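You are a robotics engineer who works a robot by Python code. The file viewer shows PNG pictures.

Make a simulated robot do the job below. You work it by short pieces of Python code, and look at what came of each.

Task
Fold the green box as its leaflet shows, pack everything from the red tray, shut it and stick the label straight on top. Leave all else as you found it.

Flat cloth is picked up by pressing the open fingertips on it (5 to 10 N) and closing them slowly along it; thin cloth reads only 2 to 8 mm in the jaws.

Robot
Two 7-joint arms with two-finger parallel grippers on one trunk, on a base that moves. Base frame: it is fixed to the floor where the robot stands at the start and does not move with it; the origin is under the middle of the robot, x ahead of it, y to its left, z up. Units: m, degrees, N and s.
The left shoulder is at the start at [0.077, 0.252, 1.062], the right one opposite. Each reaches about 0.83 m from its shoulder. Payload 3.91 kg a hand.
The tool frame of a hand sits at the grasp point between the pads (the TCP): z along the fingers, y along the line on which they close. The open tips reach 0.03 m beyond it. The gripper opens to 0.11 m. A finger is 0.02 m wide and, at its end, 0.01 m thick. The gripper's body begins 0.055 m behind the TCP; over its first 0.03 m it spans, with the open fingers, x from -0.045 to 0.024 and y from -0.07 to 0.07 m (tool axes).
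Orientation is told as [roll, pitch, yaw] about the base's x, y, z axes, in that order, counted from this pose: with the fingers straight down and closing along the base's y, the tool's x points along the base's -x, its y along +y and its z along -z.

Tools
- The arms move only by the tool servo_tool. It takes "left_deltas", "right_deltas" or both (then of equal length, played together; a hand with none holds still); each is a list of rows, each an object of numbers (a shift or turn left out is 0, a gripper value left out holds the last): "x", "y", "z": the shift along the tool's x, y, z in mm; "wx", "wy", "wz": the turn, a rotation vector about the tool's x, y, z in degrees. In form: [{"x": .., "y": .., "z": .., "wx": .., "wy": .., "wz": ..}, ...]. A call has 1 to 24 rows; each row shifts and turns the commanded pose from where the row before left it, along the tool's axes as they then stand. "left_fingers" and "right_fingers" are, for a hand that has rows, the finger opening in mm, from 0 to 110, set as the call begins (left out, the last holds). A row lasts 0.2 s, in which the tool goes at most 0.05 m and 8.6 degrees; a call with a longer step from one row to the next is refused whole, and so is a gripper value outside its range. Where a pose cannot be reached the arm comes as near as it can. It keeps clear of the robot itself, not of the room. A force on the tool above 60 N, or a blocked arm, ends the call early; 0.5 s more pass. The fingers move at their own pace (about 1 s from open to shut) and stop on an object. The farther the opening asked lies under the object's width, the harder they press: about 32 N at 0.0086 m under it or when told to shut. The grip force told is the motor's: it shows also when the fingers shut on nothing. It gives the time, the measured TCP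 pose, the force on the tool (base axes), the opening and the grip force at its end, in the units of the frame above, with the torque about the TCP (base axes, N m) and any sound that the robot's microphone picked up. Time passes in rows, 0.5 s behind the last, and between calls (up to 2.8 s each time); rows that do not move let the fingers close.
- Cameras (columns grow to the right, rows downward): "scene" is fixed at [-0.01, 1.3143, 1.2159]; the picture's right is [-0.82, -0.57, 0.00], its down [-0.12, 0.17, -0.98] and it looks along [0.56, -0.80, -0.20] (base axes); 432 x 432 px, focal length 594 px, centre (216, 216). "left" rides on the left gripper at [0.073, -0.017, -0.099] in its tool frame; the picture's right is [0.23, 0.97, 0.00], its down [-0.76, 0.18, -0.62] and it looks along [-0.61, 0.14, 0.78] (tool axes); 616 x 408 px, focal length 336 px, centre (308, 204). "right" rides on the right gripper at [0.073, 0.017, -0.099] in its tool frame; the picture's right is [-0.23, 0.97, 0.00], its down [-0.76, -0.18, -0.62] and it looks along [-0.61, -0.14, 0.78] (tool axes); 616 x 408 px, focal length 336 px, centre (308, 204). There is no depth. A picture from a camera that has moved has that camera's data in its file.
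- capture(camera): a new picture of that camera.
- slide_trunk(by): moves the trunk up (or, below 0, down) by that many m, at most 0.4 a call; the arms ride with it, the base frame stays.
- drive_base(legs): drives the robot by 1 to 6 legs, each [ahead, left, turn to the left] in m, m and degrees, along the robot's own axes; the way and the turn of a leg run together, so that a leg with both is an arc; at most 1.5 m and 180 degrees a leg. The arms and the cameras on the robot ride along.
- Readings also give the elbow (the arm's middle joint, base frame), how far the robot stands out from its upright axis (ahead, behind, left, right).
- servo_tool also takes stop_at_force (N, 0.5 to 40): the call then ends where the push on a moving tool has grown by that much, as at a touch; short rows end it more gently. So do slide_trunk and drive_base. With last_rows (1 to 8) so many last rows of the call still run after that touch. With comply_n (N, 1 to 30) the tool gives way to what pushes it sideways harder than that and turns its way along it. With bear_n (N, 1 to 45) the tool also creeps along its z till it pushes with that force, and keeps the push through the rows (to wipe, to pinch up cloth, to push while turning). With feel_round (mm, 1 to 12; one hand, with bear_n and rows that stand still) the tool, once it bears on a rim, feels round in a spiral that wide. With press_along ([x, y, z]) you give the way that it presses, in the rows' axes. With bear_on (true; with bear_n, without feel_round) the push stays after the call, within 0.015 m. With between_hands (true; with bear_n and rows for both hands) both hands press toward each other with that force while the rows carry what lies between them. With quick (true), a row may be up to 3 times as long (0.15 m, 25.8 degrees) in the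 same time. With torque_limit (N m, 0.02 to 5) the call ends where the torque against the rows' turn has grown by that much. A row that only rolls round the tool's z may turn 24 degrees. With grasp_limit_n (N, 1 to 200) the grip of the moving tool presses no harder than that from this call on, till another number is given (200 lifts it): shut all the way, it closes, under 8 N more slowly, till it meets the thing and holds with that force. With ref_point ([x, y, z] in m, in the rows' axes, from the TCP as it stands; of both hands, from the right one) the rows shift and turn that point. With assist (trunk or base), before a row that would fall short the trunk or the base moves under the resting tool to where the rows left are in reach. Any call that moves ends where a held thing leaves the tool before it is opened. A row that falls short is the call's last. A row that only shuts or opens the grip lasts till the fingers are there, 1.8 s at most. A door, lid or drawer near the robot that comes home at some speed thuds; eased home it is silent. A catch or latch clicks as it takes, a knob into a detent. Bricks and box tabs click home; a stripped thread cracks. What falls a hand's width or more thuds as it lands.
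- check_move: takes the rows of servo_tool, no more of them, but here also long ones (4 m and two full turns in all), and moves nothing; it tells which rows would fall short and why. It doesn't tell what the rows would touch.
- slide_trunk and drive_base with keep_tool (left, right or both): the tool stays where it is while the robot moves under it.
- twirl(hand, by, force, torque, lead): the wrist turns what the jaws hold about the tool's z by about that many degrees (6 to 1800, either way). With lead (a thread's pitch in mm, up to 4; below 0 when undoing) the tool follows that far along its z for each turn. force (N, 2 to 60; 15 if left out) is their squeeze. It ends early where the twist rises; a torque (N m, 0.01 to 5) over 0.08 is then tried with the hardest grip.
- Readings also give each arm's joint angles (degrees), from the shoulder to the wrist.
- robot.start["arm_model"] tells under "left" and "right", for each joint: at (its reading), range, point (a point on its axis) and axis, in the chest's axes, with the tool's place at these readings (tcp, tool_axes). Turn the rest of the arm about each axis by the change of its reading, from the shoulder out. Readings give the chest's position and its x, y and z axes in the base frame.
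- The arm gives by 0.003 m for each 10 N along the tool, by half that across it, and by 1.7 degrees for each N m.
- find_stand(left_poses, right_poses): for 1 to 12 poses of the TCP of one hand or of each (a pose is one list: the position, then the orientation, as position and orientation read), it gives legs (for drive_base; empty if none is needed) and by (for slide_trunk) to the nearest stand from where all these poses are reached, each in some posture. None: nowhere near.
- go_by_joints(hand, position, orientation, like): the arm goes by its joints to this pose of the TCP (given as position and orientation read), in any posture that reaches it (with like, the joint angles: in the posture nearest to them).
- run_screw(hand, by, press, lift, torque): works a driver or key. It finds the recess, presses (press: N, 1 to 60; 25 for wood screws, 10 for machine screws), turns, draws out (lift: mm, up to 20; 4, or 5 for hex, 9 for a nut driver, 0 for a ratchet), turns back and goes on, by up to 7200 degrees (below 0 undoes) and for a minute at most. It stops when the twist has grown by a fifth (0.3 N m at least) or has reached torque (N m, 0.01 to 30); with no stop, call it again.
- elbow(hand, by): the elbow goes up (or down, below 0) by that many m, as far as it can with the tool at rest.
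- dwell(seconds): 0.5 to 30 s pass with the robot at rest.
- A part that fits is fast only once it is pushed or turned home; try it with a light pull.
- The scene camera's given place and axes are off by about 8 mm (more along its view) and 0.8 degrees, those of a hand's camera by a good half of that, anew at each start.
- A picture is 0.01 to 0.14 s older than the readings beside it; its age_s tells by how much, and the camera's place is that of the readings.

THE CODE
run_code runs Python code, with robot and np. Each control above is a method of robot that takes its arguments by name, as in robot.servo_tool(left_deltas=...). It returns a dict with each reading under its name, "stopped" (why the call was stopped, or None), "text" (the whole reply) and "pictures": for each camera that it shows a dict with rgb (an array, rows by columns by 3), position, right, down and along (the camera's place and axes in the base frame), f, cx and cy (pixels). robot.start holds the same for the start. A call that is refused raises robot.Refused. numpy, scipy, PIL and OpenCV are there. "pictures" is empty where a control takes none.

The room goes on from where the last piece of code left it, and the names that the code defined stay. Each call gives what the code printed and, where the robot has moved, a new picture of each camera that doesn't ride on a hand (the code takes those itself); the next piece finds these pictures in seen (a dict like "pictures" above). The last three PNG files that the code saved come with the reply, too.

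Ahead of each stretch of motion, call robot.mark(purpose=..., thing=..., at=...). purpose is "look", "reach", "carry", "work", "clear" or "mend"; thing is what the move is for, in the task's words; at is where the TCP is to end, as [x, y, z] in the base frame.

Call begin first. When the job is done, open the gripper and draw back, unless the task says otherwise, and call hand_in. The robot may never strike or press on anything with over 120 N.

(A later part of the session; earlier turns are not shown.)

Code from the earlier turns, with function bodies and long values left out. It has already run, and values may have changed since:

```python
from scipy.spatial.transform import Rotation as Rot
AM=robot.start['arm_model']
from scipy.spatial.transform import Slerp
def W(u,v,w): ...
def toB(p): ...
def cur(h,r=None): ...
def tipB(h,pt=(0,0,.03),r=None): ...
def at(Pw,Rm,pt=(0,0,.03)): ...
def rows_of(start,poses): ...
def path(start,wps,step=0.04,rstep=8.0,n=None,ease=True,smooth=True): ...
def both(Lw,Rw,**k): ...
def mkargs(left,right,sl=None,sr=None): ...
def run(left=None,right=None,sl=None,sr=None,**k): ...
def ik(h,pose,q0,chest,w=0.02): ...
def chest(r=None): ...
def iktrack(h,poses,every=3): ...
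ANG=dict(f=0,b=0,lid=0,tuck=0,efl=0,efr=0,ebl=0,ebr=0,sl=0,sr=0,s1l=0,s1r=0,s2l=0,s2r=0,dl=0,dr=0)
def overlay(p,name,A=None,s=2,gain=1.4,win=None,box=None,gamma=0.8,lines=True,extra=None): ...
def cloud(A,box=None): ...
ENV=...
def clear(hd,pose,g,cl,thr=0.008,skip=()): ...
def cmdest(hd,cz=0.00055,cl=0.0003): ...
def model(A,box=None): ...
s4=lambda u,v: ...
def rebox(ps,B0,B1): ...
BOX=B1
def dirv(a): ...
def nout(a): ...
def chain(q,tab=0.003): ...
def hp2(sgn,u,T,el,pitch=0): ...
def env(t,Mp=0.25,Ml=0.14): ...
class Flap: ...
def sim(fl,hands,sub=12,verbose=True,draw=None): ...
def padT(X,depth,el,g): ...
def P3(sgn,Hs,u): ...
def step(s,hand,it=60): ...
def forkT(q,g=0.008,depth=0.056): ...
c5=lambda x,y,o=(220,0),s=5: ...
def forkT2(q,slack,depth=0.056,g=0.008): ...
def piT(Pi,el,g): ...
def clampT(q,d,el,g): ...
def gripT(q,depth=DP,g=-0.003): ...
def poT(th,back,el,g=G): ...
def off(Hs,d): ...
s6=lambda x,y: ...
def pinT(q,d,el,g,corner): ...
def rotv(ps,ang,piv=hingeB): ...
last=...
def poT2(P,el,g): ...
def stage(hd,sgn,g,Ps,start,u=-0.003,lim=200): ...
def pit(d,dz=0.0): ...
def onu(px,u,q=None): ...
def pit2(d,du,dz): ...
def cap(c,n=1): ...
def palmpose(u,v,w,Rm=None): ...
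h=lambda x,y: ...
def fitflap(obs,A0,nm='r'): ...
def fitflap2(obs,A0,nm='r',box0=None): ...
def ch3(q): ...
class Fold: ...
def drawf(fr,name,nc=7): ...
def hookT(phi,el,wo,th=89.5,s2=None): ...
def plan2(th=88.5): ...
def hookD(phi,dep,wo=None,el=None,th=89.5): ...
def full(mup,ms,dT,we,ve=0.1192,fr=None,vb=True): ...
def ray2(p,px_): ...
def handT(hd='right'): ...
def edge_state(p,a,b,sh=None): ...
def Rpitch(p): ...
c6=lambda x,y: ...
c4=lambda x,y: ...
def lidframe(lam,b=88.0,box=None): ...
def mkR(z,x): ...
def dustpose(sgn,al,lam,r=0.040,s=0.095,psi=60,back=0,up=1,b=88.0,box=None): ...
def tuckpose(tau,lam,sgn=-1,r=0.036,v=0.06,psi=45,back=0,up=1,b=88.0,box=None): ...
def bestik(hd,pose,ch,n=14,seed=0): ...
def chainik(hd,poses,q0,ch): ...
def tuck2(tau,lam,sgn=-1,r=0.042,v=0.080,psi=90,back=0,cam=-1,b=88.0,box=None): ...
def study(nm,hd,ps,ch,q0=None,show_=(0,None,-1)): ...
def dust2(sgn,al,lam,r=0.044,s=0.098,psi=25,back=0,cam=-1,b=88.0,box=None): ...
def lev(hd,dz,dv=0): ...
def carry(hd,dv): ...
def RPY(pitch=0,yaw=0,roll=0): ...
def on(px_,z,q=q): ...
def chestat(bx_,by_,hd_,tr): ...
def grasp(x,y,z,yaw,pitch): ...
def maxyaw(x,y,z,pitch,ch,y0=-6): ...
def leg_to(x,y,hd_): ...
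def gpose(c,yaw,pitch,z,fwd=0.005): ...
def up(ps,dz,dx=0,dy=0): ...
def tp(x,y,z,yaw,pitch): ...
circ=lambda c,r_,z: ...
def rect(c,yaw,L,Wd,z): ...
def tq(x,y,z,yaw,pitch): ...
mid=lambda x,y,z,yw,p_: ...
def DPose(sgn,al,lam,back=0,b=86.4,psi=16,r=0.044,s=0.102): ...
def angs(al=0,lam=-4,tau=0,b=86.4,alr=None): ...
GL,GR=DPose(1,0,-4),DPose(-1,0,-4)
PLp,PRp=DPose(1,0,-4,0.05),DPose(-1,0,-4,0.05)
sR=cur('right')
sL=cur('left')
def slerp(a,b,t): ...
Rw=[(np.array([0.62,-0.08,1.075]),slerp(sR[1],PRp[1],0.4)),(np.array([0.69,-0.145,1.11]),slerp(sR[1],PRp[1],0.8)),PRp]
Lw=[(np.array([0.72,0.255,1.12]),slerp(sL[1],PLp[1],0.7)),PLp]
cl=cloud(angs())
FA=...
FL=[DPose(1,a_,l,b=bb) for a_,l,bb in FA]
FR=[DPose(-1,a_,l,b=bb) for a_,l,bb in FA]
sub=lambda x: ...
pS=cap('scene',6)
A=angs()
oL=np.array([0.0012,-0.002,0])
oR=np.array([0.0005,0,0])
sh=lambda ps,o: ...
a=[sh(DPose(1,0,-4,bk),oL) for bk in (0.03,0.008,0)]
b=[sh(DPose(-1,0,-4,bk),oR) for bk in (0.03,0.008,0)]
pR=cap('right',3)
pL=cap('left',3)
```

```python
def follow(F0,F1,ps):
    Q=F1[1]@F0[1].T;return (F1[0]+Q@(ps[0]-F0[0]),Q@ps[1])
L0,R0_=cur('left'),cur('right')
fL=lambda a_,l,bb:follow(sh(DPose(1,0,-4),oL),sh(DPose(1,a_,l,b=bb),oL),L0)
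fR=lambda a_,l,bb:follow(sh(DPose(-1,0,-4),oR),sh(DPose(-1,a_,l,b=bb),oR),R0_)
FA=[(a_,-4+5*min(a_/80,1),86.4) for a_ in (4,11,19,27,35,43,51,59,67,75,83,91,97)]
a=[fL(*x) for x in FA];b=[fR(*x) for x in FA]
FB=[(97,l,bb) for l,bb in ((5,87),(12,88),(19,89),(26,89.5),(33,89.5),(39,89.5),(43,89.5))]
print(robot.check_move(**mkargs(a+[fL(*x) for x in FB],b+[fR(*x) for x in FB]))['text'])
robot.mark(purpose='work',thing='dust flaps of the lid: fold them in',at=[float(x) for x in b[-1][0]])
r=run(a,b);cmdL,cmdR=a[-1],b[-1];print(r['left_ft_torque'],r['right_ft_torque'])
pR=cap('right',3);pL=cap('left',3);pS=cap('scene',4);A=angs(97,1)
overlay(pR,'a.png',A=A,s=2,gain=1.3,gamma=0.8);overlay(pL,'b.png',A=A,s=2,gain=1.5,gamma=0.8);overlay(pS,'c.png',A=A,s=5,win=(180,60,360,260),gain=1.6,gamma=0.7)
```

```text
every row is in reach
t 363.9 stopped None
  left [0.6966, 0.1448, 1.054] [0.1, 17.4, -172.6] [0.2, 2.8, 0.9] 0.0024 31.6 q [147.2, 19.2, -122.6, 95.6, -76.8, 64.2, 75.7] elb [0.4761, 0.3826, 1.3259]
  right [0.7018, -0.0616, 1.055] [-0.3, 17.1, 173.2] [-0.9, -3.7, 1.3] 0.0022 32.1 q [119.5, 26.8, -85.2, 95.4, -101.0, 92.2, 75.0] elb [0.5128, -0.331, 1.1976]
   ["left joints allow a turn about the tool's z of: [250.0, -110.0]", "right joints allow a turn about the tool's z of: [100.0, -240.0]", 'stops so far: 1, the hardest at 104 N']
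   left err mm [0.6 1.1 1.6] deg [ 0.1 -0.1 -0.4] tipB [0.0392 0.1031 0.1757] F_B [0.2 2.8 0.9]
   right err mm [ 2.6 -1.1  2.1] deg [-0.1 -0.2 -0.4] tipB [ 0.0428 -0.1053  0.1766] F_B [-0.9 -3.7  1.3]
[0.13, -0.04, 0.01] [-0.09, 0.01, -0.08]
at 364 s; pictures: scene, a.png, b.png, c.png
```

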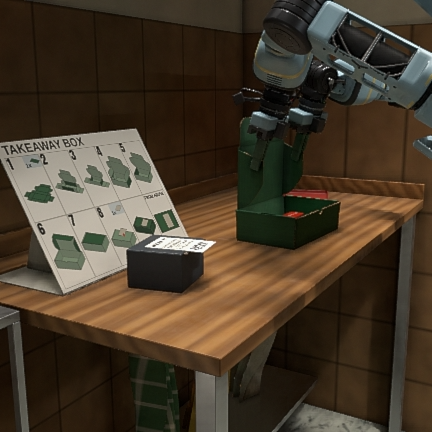

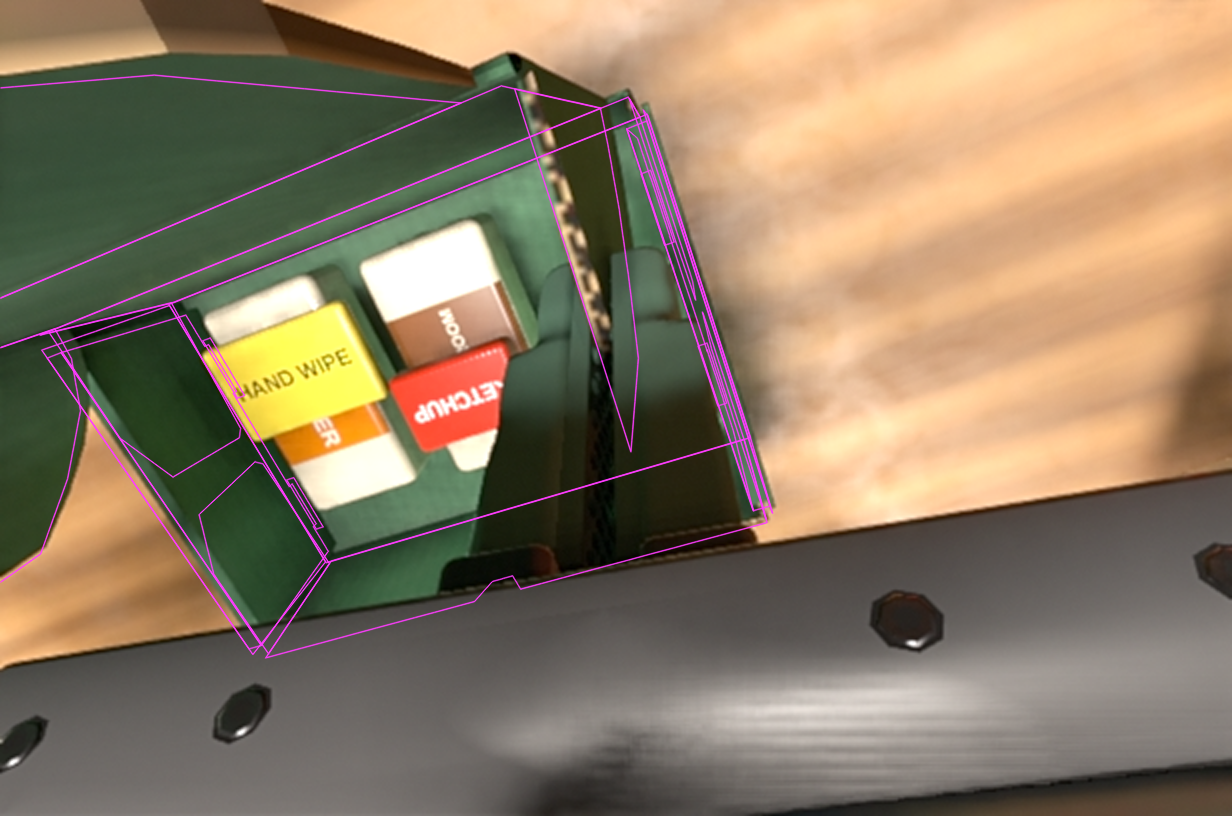

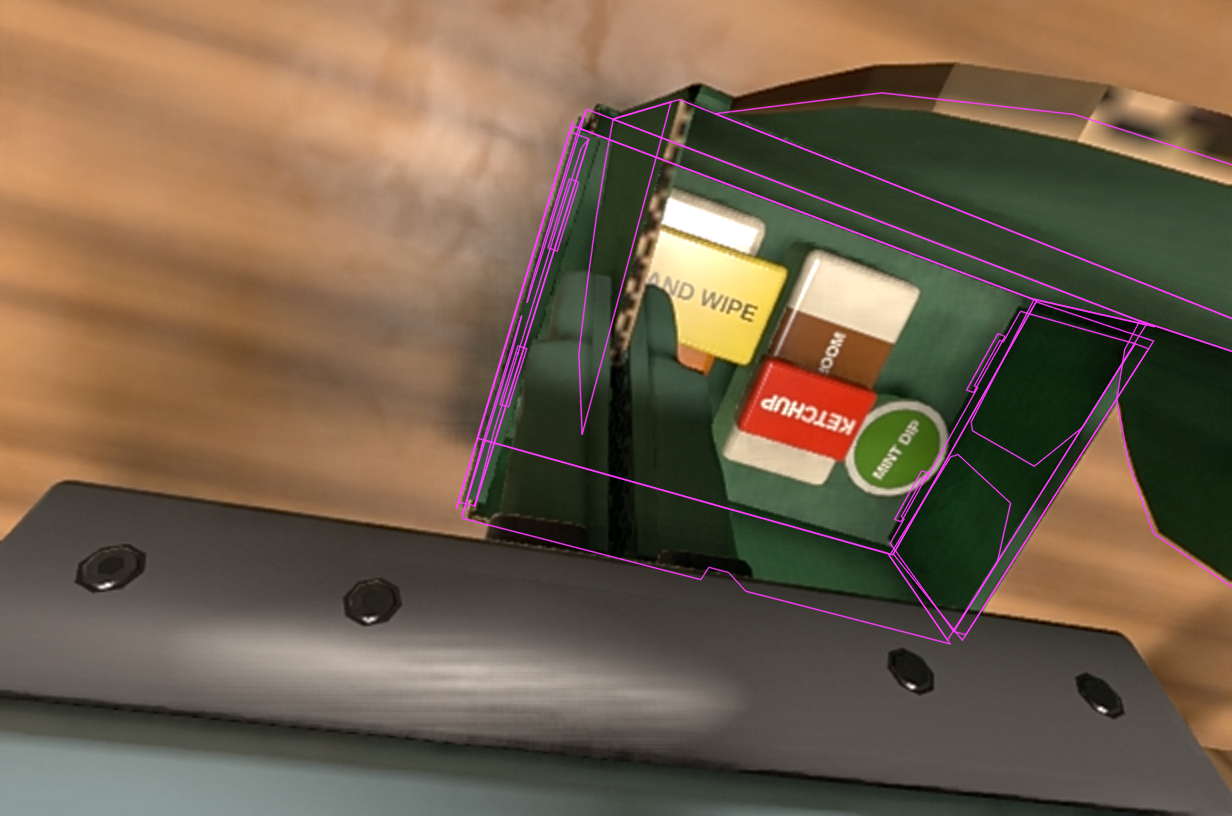

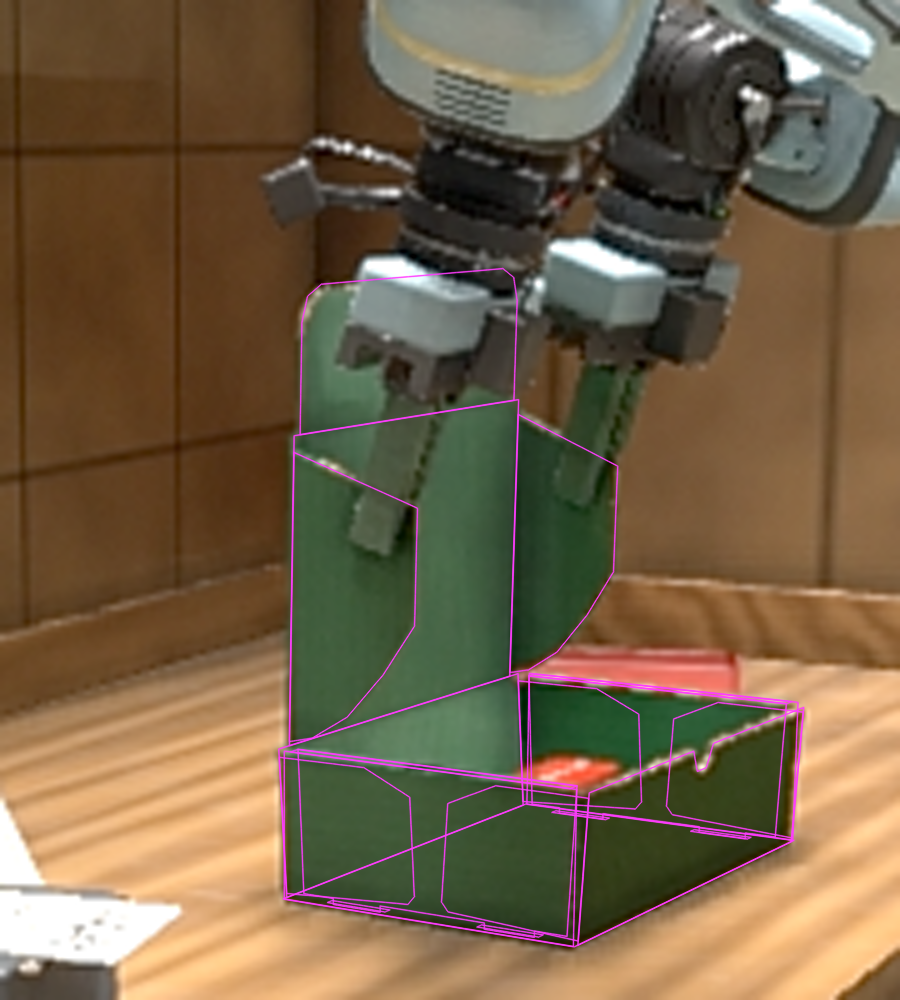

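```python
FB=[(al,l,bb) for al,l,bb in ((97,5,87),(97,12,88),(97,19,89),(97,26,89.5),(96,33,89.5),(95,39,89.5),(94,43,89.5))]
a=[fL(*x) for x in FB];b=[fR(*x) for x in FB]
robot.mark(purpose='work',thing='lid of the green box: lead its dust flaps in',at=[float(x) for x in b[-1][0]])
r=run(a,b,sl=cmdest('left'),sr=cmdest('right'));cmdL,cmdR=a[-1],b[-1];print(r['left_ft_torque'],r['right_ft_torque'])
pR=cap('right',3);pL=cap('left',3);pS=cap('scene',6);A=angs(94,43,b=89.5)
overlay(pR,'a.png',A=A,s=2,gain=1.6,gamma=0.7,lines=False);overlay(pL,'b.png',A=A,s=2,gain=1.8,gamma=0.7,lines=False);overlay(pS,'c.png',A=A,s=6,win=(210,100,380,260),gain=1.6,gamma=0.7)
```

```text
t 365.6 stopped None
  left [0.6187, 0.1453, 0.9825] [6.9, 59.2, -170.0] [0.0, 3.6, 0.1] 0.0018 31.8 q [139.9, 15.4, -132.6, 133.0, -147.7, 83.8, 139.9] elb [0.5011, 0.3632, 1.2901]
  right [0.6201, -0.0654, 0.9844] [-6.0, 59.5, 172.1] [2.5, -3.3, 1.9] 0.0022 32.2 q [112.0, 32.4, -105.4, 134.0, -160.3, 96.7, 109.9] elb [0.4952, -0.3609, 1.1468]
   ["left joints allow a turn about the tool's z of: [330.0, -70.0]", "right joints allow a turn about the tool's z of: [70.0, -330.0]", 'stops so far: 1, the hardest at 104 N']
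   left err mm [-0.9 -0.5 -0.6] deg [-0.5 -0.2  0.5] tipB [-0.0218  0.1038  0.1175] F_B [0.  3.6 0.1]
   right err mm [-1.7 -1.8 -0.7] deg [ 0.3 -0.8 -0.6] tipB [-0.0218 -0.1082  0.1196] F_B [ 2.5 -3.3  1.9]
[0.02, -0.05, 0.15] [-0.19, -0.09, -0.19]
at 366 s; pictures: scene, a.png, b.png, c.png
```

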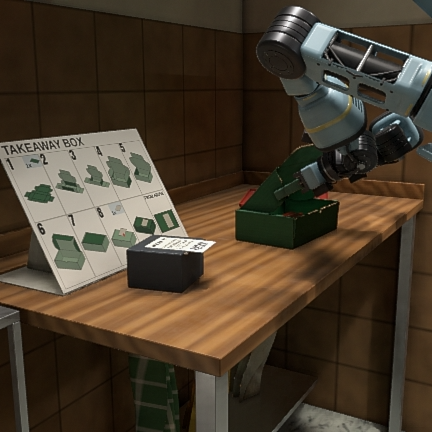

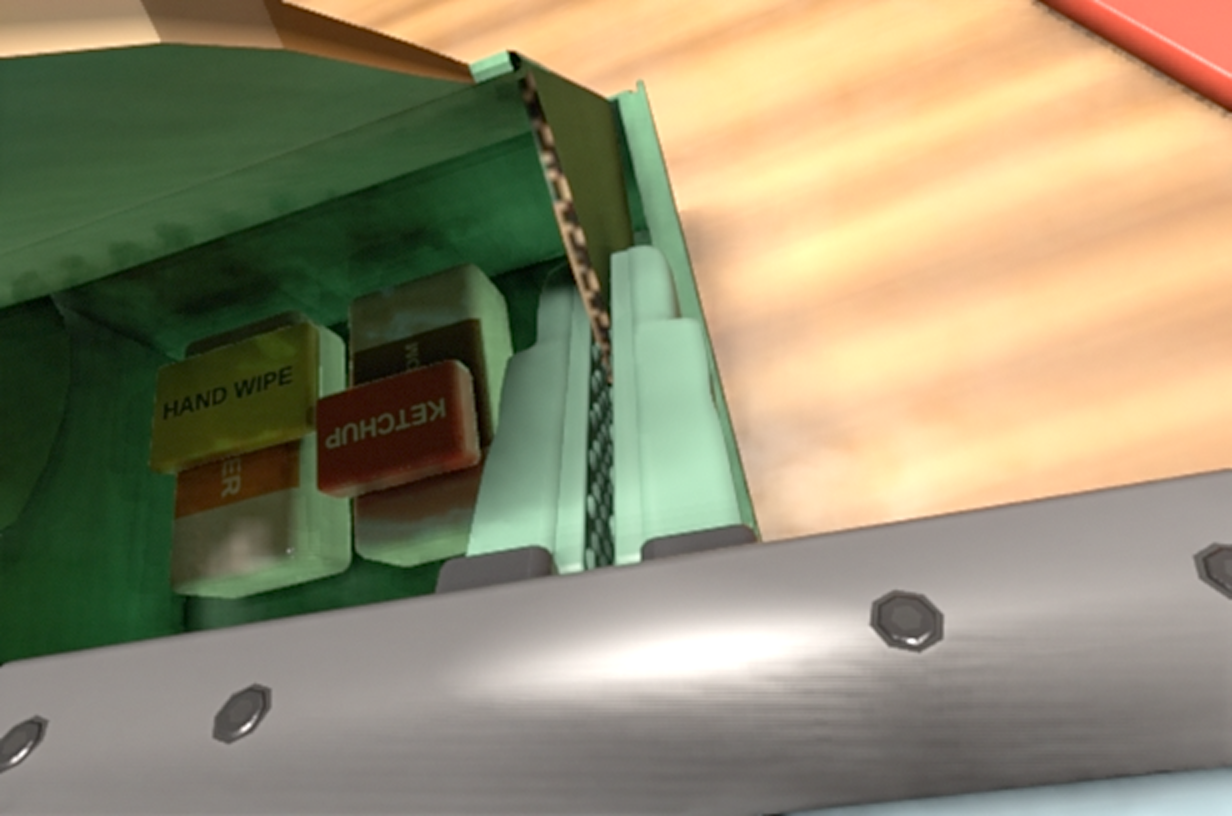

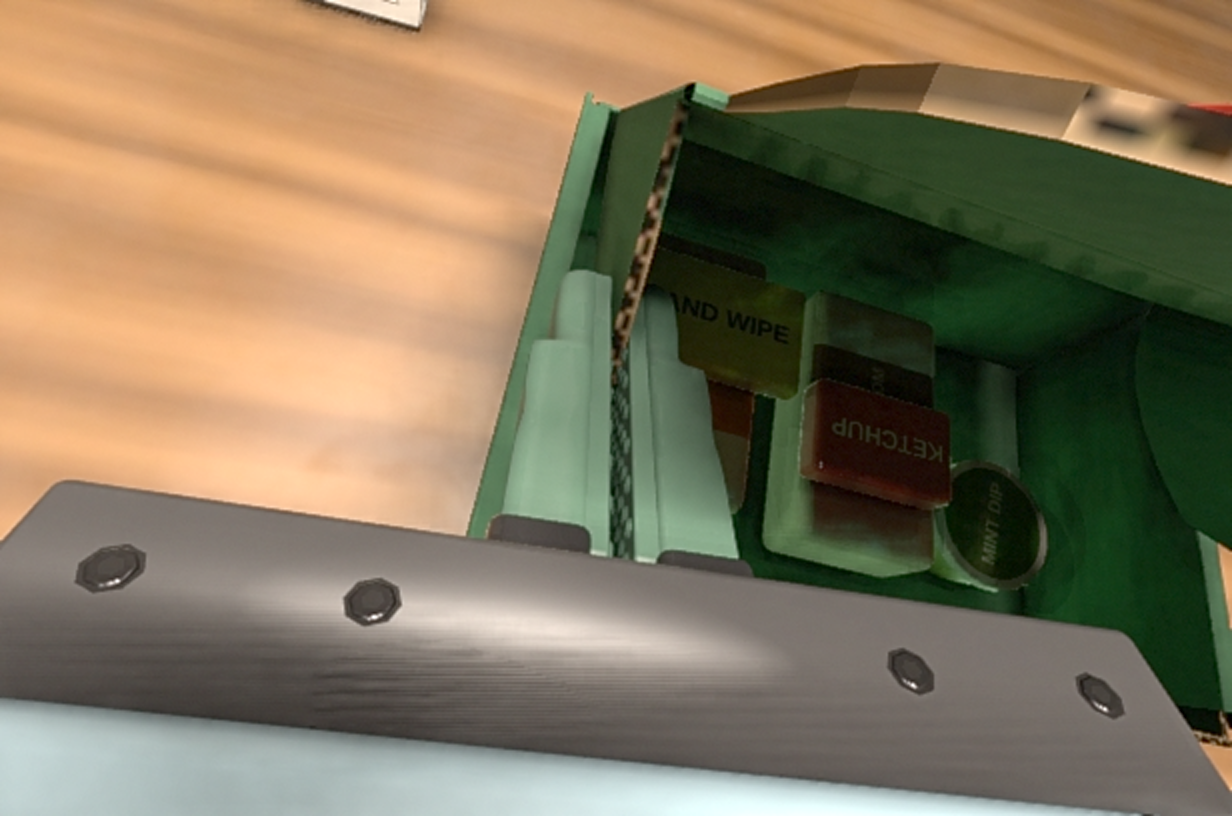

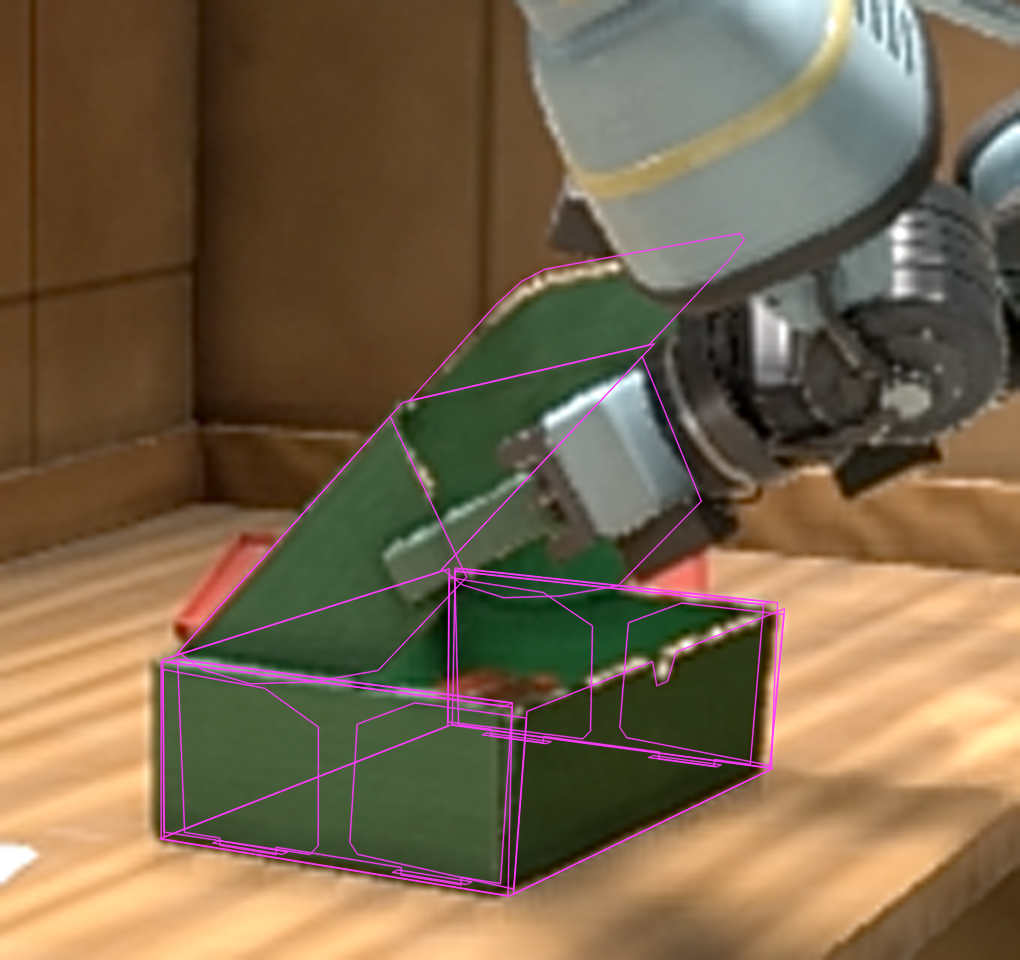

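```python
BOX[0]+=0.002
def TP(tau,lam,back=0,r=0.043,v=0.088,b=90.0): return tuck2(tau,lam,r=r,v=v,back=back,cam=-1,b=b)
s0=cur('right');LAM=43.0
ret=(s0[0]-s0[1][:,2]*0.045+[0,-0.004,0],s0[1])
Pre=TP(0,LAM,0.05);G=TP(0,LAM)
print('turn',np.degrees(Rot.from_matrix(Pre[1]@s0[1].T).as_rotvec()))
def wp(tip,t): return at(W(*tip),slerp(s0[1],Pre[1],t))
wps=[ret,wp((-0.07,-0.16,0.165),0.2),wp((-0.06,-0.19,0.195),0.55),wp((-0.055,-0.17,0.21),0.85),Pre]
rows=path(s0,wps,step=0.04,rstep=8.3)
cl=cloud(angs(90,LAM,b=90));print(len(rows),[(i,c) for i,c in enumerate([clear('right',ps,0.02,cl,thr=0.01) for ps in rows]) if c])
iktrack('right',rows+[G],2);print(robot.check_move(**mkargs(None,rows[1::2]+[Pre,G]))['text'])
```

```text
turn [100.0774  78.4285  14.9307]
18 [(0, ['f+/dr 9'])]
0 [ 112.   32. -105.  139. -159.  101.  111.] 0.0 0.0 [ 0.5  -0.36  1.15]
2 [ 118.   42. -101.  144. -148.   91.  114.] 0.0041 0.3 [ 0.47 -0.41  1.18]
3 [ 126.   50. -105.  144. -140.   77.  114.] 0.0082 0.6 [ 0.43 -0.44  1.21]
4 [ 131.   58. -107.  144. -133.   65.  112.] 0.004 0.3 [ 0.4  -0.47  1.21]
6 [ 133.   69. -105.  139. -112.   50.   98.] 0.0 0.0 [ 0.35 -0.51  1.2 ]
8 [ 131.   73. -103.  130.  -85.   43.   79.] 0.0 0.0 [ 0.32 -0.52  1.19]
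10 [125.  74. -99. 122. -60.  41.  62.] 0.0 0.0 [ 0.32 -0.52  1.18]
12 [117.  72. -95. 115. -38.  43.  49.] 0.0 0.0 [ 0.33 -0.52  1.17]
14 [109.  70. -91. 108. -20.  47.  41.] 0.0 0.0 [ 0.35 -0.51  1.15]
16 [100.  65. -88. 105.  -5.  50.  36.] 0.0 0.0 [ 0.37 -0.5   1.12]
18 [ 99.  58. -87. 106.  -2.  42.  35.] 0.0 0.0 [ 0.4  -0.48  1.11]
right hand would fall short: row 2, 3 (row 2: joint 4 at its end (1 is at the shoulder); short by 0.028 m and 10.0 degrees; another posture of the arm reaches the last pose; with assist the robot looks for a place from which the rows are in reach)
at 366 s; pictures: scene
```

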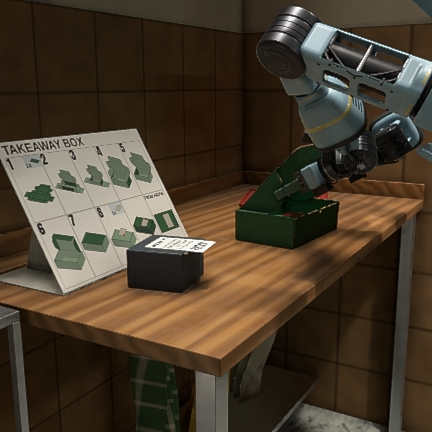

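```python
import inspect
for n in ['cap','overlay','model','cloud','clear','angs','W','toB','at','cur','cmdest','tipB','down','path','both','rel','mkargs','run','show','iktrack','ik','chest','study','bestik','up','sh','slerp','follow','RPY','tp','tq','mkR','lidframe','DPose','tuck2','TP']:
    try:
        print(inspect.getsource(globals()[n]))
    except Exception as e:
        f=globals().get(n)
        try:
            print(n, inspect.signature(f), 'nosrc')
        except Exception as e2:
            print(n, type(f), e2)
```

```text
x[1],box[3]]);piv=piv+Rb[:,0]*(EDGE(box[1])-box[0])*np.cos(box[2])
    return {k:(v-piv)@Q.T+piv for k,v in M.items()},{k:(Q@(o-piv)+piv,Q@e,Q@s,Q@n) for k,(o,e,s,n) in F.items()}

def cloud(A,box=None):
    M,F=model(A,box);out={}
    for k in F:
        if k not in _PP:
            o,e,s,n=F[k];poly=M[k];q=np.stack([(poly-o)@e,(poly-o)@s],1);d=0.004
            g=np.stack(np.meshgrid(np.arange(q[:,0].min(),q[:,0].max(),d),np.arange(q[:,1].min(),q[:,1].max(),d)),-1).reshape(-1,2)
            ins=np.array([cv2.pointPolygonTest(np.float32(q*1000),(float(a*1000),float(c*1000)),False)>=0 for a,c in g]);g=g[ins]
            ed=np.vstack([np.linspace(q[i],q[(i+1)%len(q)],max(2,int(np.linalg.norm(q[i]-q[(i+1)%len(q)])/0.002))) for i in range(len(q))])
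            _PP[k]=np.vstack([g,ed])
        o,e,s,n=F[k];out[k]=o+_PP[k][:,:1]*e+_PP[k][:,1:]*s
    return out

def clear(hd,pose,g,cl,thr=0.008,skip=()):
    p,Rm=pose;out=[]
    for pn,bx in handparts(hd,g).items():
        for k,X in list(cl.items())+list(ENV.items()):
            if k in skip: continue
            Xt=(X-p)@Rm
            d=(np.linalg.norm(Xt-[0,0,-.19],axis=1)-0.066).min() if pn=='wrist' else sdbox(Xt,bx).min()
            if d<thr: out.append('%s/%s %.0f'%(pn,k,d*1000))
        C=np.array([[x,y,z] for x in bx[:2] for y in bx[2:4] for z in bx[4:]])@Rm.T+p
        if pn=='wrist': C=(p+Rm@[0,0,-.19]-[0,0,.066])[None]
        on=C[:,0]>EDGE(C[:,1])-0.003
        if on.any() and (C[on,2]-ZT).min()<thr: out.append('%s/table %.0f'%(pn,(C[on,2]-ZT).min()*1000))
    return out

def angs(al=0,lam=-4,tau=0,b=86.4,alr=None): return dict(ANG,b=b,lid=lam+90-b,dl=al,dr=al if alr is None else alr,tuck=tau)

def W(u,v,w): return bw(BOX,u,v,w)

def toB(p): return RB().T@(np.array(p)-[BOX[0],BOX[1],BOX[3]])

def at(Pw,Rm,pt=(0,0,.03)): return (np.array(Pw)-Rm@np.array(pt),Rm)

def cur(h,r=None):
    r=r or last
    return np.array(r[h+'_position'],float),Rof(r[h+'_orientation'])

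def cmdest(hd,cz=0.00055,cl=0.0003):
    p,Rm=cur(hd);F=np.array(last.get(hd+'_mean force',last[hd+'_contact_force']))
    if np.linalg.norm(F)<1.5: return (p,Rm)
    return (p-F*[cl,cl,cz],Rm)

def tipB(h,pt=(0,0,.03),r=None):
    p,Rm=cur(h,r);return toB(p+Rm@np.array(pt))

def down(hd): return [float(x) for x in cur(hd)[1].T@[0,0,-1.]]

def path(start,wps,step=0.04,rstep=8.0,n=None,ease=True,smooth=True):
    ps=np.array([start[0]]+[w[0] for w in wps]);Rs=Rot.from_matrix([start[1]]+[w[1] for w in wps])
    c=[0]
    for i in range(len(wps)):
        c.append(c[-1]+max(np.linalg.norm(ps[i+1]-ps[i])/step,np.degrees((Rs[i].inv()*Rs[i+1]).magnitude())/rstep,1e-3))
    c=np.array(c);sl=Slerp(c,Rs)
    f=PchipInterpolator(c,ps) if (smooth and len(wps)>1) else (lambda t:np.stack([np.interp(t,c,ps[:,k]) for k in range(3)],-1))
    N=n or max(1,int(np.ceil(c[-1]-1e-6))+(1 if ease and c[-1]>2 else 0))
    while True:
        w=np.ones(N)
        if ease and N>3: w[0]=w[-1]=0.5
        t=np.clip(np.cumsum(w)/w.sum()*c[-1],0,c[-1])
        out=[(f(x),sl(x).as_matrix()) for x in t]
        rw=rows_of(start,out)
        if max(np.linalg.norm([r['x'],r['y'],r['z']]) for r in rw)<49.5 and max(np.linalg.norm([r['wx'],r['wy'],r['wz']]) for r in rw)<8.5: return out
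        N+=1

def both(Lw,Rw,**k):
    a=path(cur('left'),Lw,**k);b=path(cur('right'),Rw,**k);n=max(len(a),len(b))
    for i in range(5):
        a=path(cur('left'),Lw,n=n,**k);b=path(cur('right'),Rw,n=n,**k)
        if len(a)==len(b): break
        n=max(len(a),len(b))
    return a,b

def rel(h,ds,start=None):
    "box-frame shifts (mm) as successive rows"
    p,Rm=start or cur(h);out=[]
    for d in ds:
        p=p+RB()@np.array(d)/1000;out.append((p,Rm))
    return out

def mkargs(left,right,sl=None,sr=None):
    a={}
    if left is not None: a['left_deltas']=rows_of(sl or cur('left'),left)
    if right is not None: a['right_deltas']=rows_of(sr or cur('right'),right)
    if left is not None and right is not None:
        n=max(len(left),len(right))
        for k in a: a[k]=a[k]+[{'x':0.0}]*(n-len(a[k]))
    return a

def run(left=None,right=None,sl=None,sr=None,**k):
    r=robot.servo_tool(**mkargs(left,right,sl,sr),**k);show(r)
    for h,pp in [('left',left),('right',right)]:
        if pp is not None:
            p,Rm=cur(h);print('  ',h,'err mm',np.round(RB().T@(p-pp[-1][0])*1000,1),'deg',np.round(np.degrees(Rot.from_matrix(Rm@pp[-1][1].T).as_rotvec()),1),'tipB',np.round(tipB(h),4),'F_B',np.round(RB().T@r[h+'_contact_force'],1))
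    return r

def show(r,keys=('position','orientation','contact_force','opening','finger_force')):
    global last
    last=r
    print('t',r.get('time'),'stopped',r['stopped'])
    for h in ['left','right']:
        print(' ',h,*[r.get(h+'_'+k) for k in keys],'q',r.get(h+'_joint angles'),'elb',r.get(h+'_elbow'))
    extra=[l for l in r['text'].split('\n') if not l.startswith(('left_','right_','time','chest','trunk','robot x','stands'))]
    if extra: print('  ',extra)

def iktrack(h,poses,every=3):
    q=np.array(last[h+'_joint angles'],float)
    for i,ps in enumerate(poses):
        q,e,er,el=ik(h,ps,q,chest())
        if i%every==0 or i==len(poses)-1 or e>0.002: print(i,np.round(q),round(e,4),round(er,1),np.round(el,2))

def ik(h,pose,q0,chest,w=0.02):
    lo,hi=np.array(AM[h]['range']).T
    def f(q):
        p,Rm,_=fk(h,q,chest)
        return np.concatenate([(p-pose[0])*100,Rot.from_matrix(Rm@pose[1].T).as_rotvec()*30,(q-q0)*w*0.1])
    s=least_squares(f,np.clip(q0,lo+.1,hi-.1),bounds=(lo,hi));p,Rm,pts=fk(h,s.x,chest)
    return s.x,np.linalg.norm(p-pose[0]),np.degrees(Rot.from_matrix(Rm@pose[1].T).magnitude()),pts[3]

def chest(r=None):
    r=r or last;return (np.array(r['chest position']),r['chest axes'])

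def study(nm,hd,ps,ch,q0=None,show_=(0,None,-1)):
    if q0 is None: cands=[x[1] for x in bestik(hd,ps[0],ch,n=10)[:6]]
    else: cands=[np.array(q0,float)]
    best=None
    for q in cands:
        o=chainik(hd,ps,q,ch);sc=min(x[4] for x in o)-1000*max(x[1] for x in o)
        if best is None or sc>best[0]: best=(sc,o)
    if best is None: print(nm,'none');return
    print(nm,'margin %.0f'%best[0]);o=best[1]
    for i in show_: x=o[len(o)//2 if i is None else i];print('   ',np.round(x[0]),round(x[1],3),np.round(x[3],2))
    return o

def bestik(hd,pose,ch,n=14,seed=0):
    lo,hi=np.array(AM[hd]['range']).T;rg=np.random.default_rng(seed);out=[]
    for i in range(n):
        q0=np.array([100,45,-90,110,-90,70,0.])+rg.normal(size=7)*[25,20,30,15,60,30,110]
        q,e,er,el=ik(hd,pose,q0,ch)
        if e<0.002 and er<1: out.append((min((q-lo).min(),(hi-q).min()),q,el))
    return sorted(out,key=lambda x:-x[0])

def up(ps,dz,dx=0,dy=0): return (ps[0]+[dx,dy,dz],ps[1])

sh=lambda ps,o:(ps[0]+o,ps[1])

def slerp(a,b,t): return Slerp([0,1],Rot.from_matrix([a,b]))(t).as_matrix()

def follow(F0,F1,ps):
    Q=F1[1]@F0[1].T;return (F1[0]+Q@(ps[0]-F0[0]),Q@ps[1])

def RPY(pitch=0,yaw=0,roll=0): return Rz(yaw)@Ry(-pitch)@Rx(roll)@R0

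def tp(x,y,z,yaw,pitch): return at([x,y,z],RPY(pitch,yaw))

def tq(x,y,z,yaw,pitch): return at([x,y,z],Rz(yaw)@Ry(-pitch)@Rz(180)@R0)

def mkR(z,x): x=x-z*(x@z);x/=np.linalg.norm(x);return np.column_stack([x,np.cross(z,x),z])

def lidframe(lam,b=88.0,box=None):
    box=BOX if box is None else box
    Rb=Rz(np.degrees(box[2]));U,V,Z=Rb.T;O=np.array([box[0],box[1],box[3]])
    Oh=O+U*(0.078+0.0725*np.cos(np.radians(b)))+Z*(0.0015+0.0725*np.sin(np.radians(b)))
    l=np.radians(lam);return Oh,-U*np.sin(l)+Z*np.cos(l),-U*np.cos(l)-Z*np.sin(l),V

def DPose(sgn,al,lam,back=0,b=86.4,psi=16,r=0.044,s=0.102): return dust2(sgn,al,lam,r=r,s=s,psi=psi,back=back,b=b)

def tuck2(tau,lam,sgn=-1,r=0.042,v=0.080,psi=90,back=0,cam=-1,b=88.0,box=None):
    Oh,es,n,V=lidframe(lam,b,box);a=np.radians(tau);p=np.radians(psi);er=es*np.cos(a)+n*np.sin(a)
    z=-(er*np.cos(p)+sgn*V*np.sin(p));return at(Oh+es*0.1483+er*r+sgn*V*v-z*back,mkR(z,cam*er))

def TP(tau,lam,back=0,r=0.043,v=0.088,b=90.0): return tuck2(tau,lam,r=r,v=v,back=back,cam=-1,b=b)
at 366 s; pictures: none, as the robot has not moved
```

```python
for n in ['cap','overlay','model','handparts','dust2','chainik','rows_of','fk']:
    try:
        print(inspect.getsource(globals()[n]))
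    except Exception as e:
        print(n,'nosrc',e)
print(ANG); print(ENV.keys())
S=cap('scene','S0');Lc=cap('left','L0');Rc=cap('right','R0_')
```

```text
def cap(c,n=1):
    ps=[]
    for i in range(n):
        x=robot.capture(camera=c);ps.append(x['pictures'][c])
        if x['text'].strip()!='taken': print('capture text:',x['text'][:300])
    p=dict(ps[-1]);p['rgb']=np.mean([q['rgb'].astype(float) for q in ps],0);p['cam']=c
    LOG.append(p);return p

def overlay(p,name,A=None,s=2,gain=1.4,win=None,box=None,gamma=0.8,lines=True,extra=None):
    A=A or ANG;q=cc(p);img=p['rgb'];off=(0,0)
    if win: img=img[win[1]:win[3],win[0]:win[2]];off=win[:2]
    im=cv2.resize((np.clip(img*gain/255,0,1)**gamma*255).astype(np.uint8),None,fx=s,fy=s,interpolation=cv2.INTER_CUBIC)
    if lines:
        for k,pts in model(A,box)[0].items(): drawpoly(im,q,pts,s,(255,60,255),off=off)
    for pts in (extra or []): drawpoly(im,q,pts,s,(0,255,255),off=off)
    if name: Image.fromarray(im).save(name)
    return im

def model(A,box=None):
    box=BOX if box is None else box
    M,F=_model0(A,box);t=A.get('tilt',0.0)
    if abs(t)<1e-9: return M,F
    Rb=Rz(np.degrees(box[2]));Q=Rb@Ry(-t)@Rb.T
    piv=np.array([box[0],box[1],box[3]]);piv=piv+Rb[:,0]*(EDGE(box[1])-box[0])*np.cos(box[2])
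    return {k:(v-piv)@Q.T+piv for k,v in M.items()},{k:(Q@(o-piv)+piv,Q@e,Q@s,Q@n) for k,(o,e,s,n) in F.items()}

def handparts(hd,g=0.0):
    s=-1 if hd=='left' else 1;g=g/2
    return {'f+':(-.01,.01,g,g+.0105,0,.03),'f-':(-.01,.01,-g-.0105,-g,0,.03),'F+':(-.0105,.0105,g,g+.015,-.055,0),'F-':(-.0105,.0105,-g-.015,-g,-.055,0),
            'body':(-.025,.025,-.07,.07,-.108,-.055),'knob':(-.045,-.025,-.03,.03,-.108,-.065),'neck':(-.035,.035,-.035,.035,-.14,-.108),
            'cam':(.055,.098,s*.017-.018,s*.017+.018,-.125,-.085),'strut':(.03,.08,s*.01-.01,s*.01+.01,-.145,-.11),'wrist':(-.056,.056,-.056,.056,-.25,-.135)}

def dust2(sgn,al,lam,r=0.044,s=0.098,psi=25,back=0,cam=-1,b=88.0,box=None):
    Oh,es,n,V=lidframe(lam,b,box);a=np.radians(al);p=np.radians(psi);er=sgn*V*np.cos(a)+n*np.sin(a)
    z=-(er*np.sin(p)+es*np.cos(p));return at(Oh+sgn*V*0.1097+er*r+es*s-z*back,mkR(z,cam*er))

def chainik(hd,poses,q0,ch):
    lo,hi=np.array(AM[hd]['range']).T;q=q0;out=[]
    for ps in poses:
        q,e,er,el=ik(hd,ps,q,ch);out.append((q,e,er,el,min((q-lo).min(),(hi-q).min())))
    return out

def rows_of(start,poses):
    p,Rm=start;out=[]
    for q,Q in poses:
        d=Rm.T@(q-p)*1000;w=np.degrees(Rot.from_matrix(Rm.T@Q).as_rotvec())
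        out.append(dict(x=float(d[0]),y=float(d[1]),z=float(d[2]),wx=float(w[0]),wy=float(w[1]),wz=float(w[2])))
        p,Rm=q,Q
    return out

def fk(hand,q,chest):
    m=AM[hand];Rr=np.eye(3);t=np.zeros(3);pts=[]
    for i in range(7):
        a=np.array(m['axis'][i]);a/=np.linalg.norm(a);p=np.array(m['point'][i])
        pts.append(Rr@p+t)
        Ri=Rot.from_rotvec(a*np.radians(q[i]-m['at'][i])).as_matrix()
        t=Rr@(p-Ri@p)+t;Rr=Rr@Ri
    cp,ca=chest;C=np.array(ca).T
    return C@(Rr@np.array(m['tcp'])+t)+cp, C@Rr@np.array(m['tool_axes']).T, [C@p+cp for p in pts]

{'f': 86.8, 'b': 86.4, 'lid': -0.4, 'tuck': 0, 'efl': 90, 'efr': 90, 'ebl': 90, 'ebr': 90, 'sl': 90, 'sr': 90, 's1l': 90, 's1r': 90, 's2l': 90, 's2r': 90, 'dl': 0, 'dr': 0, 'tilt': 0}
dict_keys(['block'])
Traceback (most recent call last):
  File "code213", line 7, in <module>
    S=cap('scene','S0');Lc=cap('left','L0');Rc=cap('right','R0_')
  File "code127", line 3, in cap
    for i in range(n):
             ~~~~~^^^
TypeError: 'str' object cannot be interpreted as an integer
at 366 s; pictures: none, as the robot has not moved
```

```python
S=cap('scene',4);Lc=cap('left',3);Rc=cap('right',3)
A0=angs(94,43,0,b=90)
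overlay(S,'S0.png',A0,s=3,win=(60,130,400,400));overlay(Lc,'L0.png',A0);overlay(Rc,'R0.png',A0)
print(chest())
print(AM['right']['range'])
```

```text
(array([0.1817, 0.0429, 1.1713]), [[0.9127, 0.0047, -0.4087], [-0.0051, 1.0, 0.0], [0.4087, 0.0021, 0.9127]])
[[-66.0, 170.0], [-23.0, 147.0], [-147.0, 147.0], [2.0, 144.0], [-164.0, 164.0], [-115.0, 115.0], [-172.0, 172.0]]
at 366 s; pictures: S0.png, L0.png, R0.png
```

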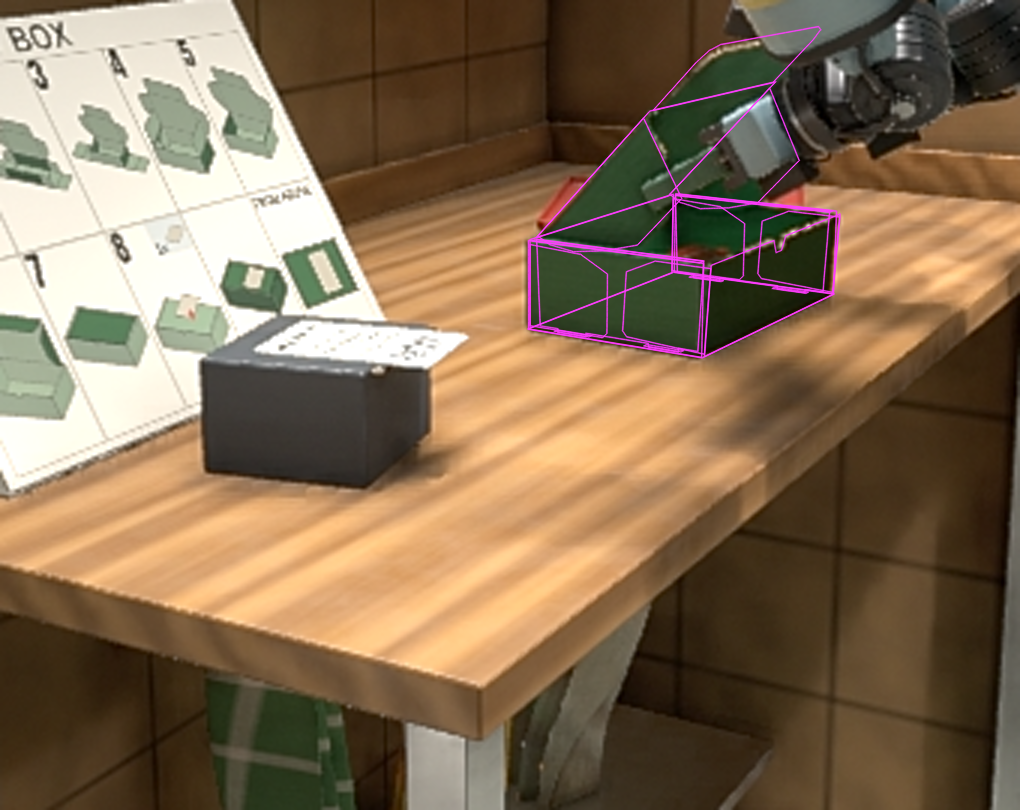

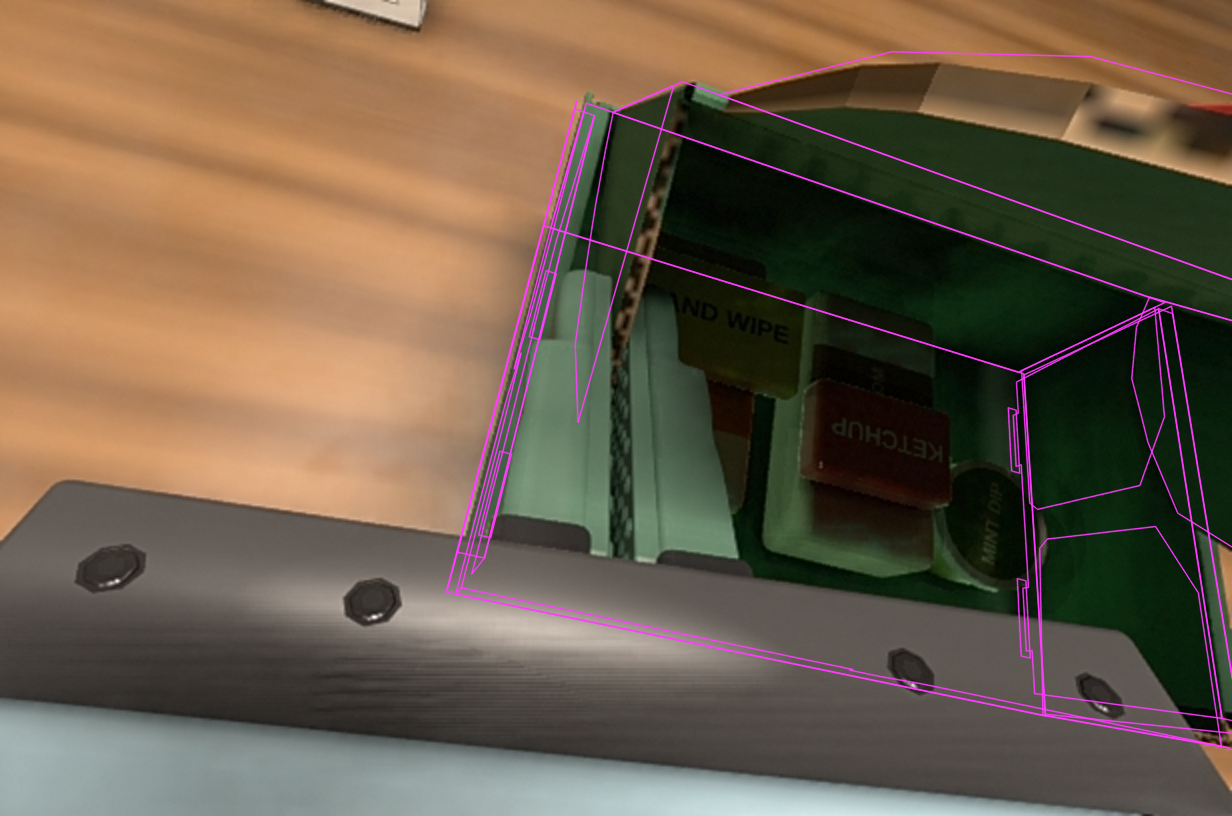

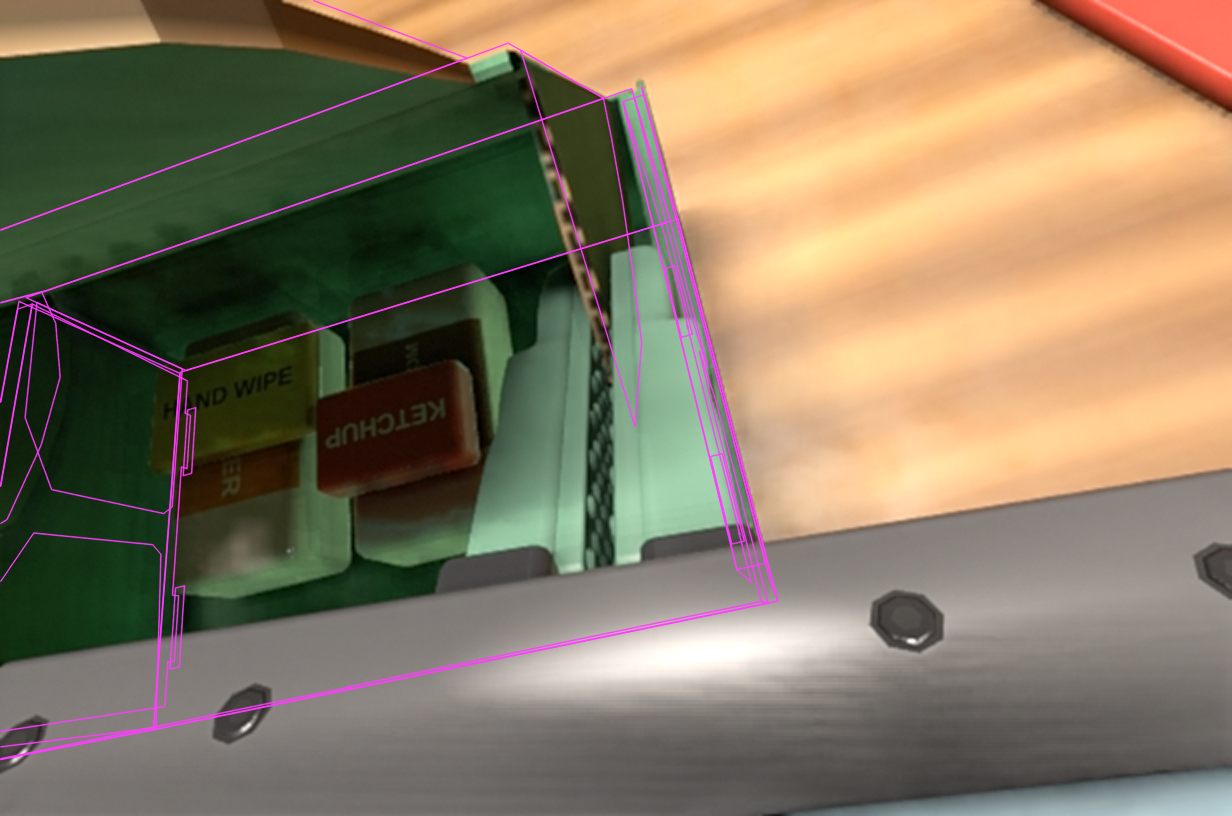

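```python
Pre=TP(0,43,0.05);G=TP(0,43)
print('tip now',tipB('right'),'Pre',toB(Pre[0]+Pre[1]@[0,0,.03]),'G',toB(G[0]+G[1]@[0,0,.03]))
M,F=model(A0);print(np.round([toB(p) for p in M['dr']],4));print(np.round([toB(p) for p in M['tuck']],4))
cl=cloud(A0)
s0=cur('right')
def mkp(ret,tips,ts):
    w=[(s0[0]-s0[1][:,2]*ret,s0[1])]
    for tpt,t in zip(tips,ts): w.append(at(W(*tpt),slerp(s0[1],Pre[1],t)))
    return w
def test(ps,g,hd='right',cl=cl,thr=0.006,q0=None,ch=None):
    q=np.array(last[hd+'_joint angles'],float) if q0 is None else q0
    for i,p in enumerate(ps):
        q,e,er,el=ik(hd,p,q,ch or chest())
        print(i,np.round(toB(p[0]+p[1]@[0,0,.03]),3),np.round(q),round(e,4),np.round(el,2),clear(hd,p,g,cl,thr))
    return q
w=mkp(0.028,[(-0.055,-0.14,0.142),(-0.050,-0.175,0.175),(-0.052,-0.165,0.208)],[0.12,0.45,0.85])+[Pre]
ps=path(s0,w,step=0.03);test(ps,0.016)
print(robot.check_move(right_deltas=rows_of(s0,ps))['text'])
```

```text
tip now [-0.0238 -0.1082  0.1196] Pre [-0.0525 -0.138   0.2139] G [-0.0525 -0.088   0.2139]
[[ 0.0766 -0.1097  0.0755]
 [ 0.0658 -0.1089  0.0695]
 [ 0.0445 -0.1076  0.066 ]
 [ 0.0164 -0.1064  0.0699]
 [-0.0116 -0.1053  0.0774]
 [-0.0491 -0.1053  0.1176]
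 [-0.0178 -0.1097  0.1768]]
[[-0.0231  0.1045  0.1825]
 [-0.0586  0.1045  0.2205]
 [-0.0668  0.1     0.2293]
 [-0.0702  0.088   0.2329]
 [-0.0702 -0.088   0.2329]
 [-0.0668 -0.1     0.2293]
 [-0.0586 -0.1045  0.2205]
 [-0.0231 -0.1045  0.1825]]
0 [-0.04  -0.108  0.128] [ 112.   32. -105.  137. -159.  100.  111.] 0.0 [ 0.5  -0.36  1.15] []
1 [-0.051 -0.112  0.137] [ 113.   35. -102.  140. -156.   98.  112.] 0.0 [ 0.49 -0.38  1.15] []
2 [-0.054 -0.134  0.14 ] [ 113.   45.  -99.  143. -150.   88.  111.] 0.0 [ 0.46 -0.42  1.16] []
3 [-0.056 -0.147  0.145] [ 114.   52.  -95.  143. -143.   78.  109.] 0.0 [ 0.43 -0.45  1.16] []
4 [-0.055 -0.157  0.151] [ 115.   58.  -93.  141. -135.   69.  106.] 0.0 [ 0.4  -0.48  1.16] []
5 [-0.054 -0.166  0.158] [ 115.   63.  -91.  139. -125.   60.  101.] 0.0 [ 0.38 -0.49  1.17] []
6 [-0.052 -0.172  0.165] [ 115.   67.  -89.  135. -113.   53.   95.] 0.0 [ 0.36 -0.5   1.17] []
7 [-0.05  -0.175  0.171] [ 115.   69.  -88.  131. -102.   49.   88.] 0.0 [ 0.35 -0.51  1.17] []
8 [-0.05  -0.174  0.177] [114.  70. -87. 128. -90.  45.  81.] 0.0 [ 0.34 -0.51  1.16] []
9 [-0.05  -0.172  0.182] [111.  71. -85. 124. -78.  44.  74.] 0.0 [ 0.34 -0.51  1.16] []
10 [-0.051 -0.171  0.188] [109.  71. -83. 121. -66.  43.  67.] 0.0 [ 0.34 -0.51  1.15] []
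11 [-0.051 -0.169  0.194] [105.  70. -80. 117. -55.  44.  61.] 0.0 [ 0.34 -0.51  1.15] []
12 [-0.051 -0.167  0.199] [102.  70. -78. 114. -45.  45.  56.] 0.0 [ 0.34 -0.51  1.14] []
13 [-0.052 -0.166  0.204] [ 98.  69. -76. 111. -36.  47.  52.] 0.0 [ 0.35 -0.51  1.13] []
14 [-0.052 -0.165  0.208] [ 94.  68. -74. 108. -28.  49.  48.] 0.0 [ 0.35 -0.51  1.12] []
15 [-0.052 -0.159  0.211] [ 91.  66. -72. 106. -21.  50.  46.] 0.0 [ 0.35 -0.5   1.11] []
16 [-0.052 -0.145  0.213] [ 87.  64. -71. 104. -15.  51.  44.] 0.0 [ 0.36 -0.49  1.09] []
17 [-0.052 -0.138  0.214] [ 85.  62. -70. 104. -12.  51.  43.] 0.0 [ 0.37 -0.49  1.09] []
every row is in reach
at 366 s; pictures: scene
```

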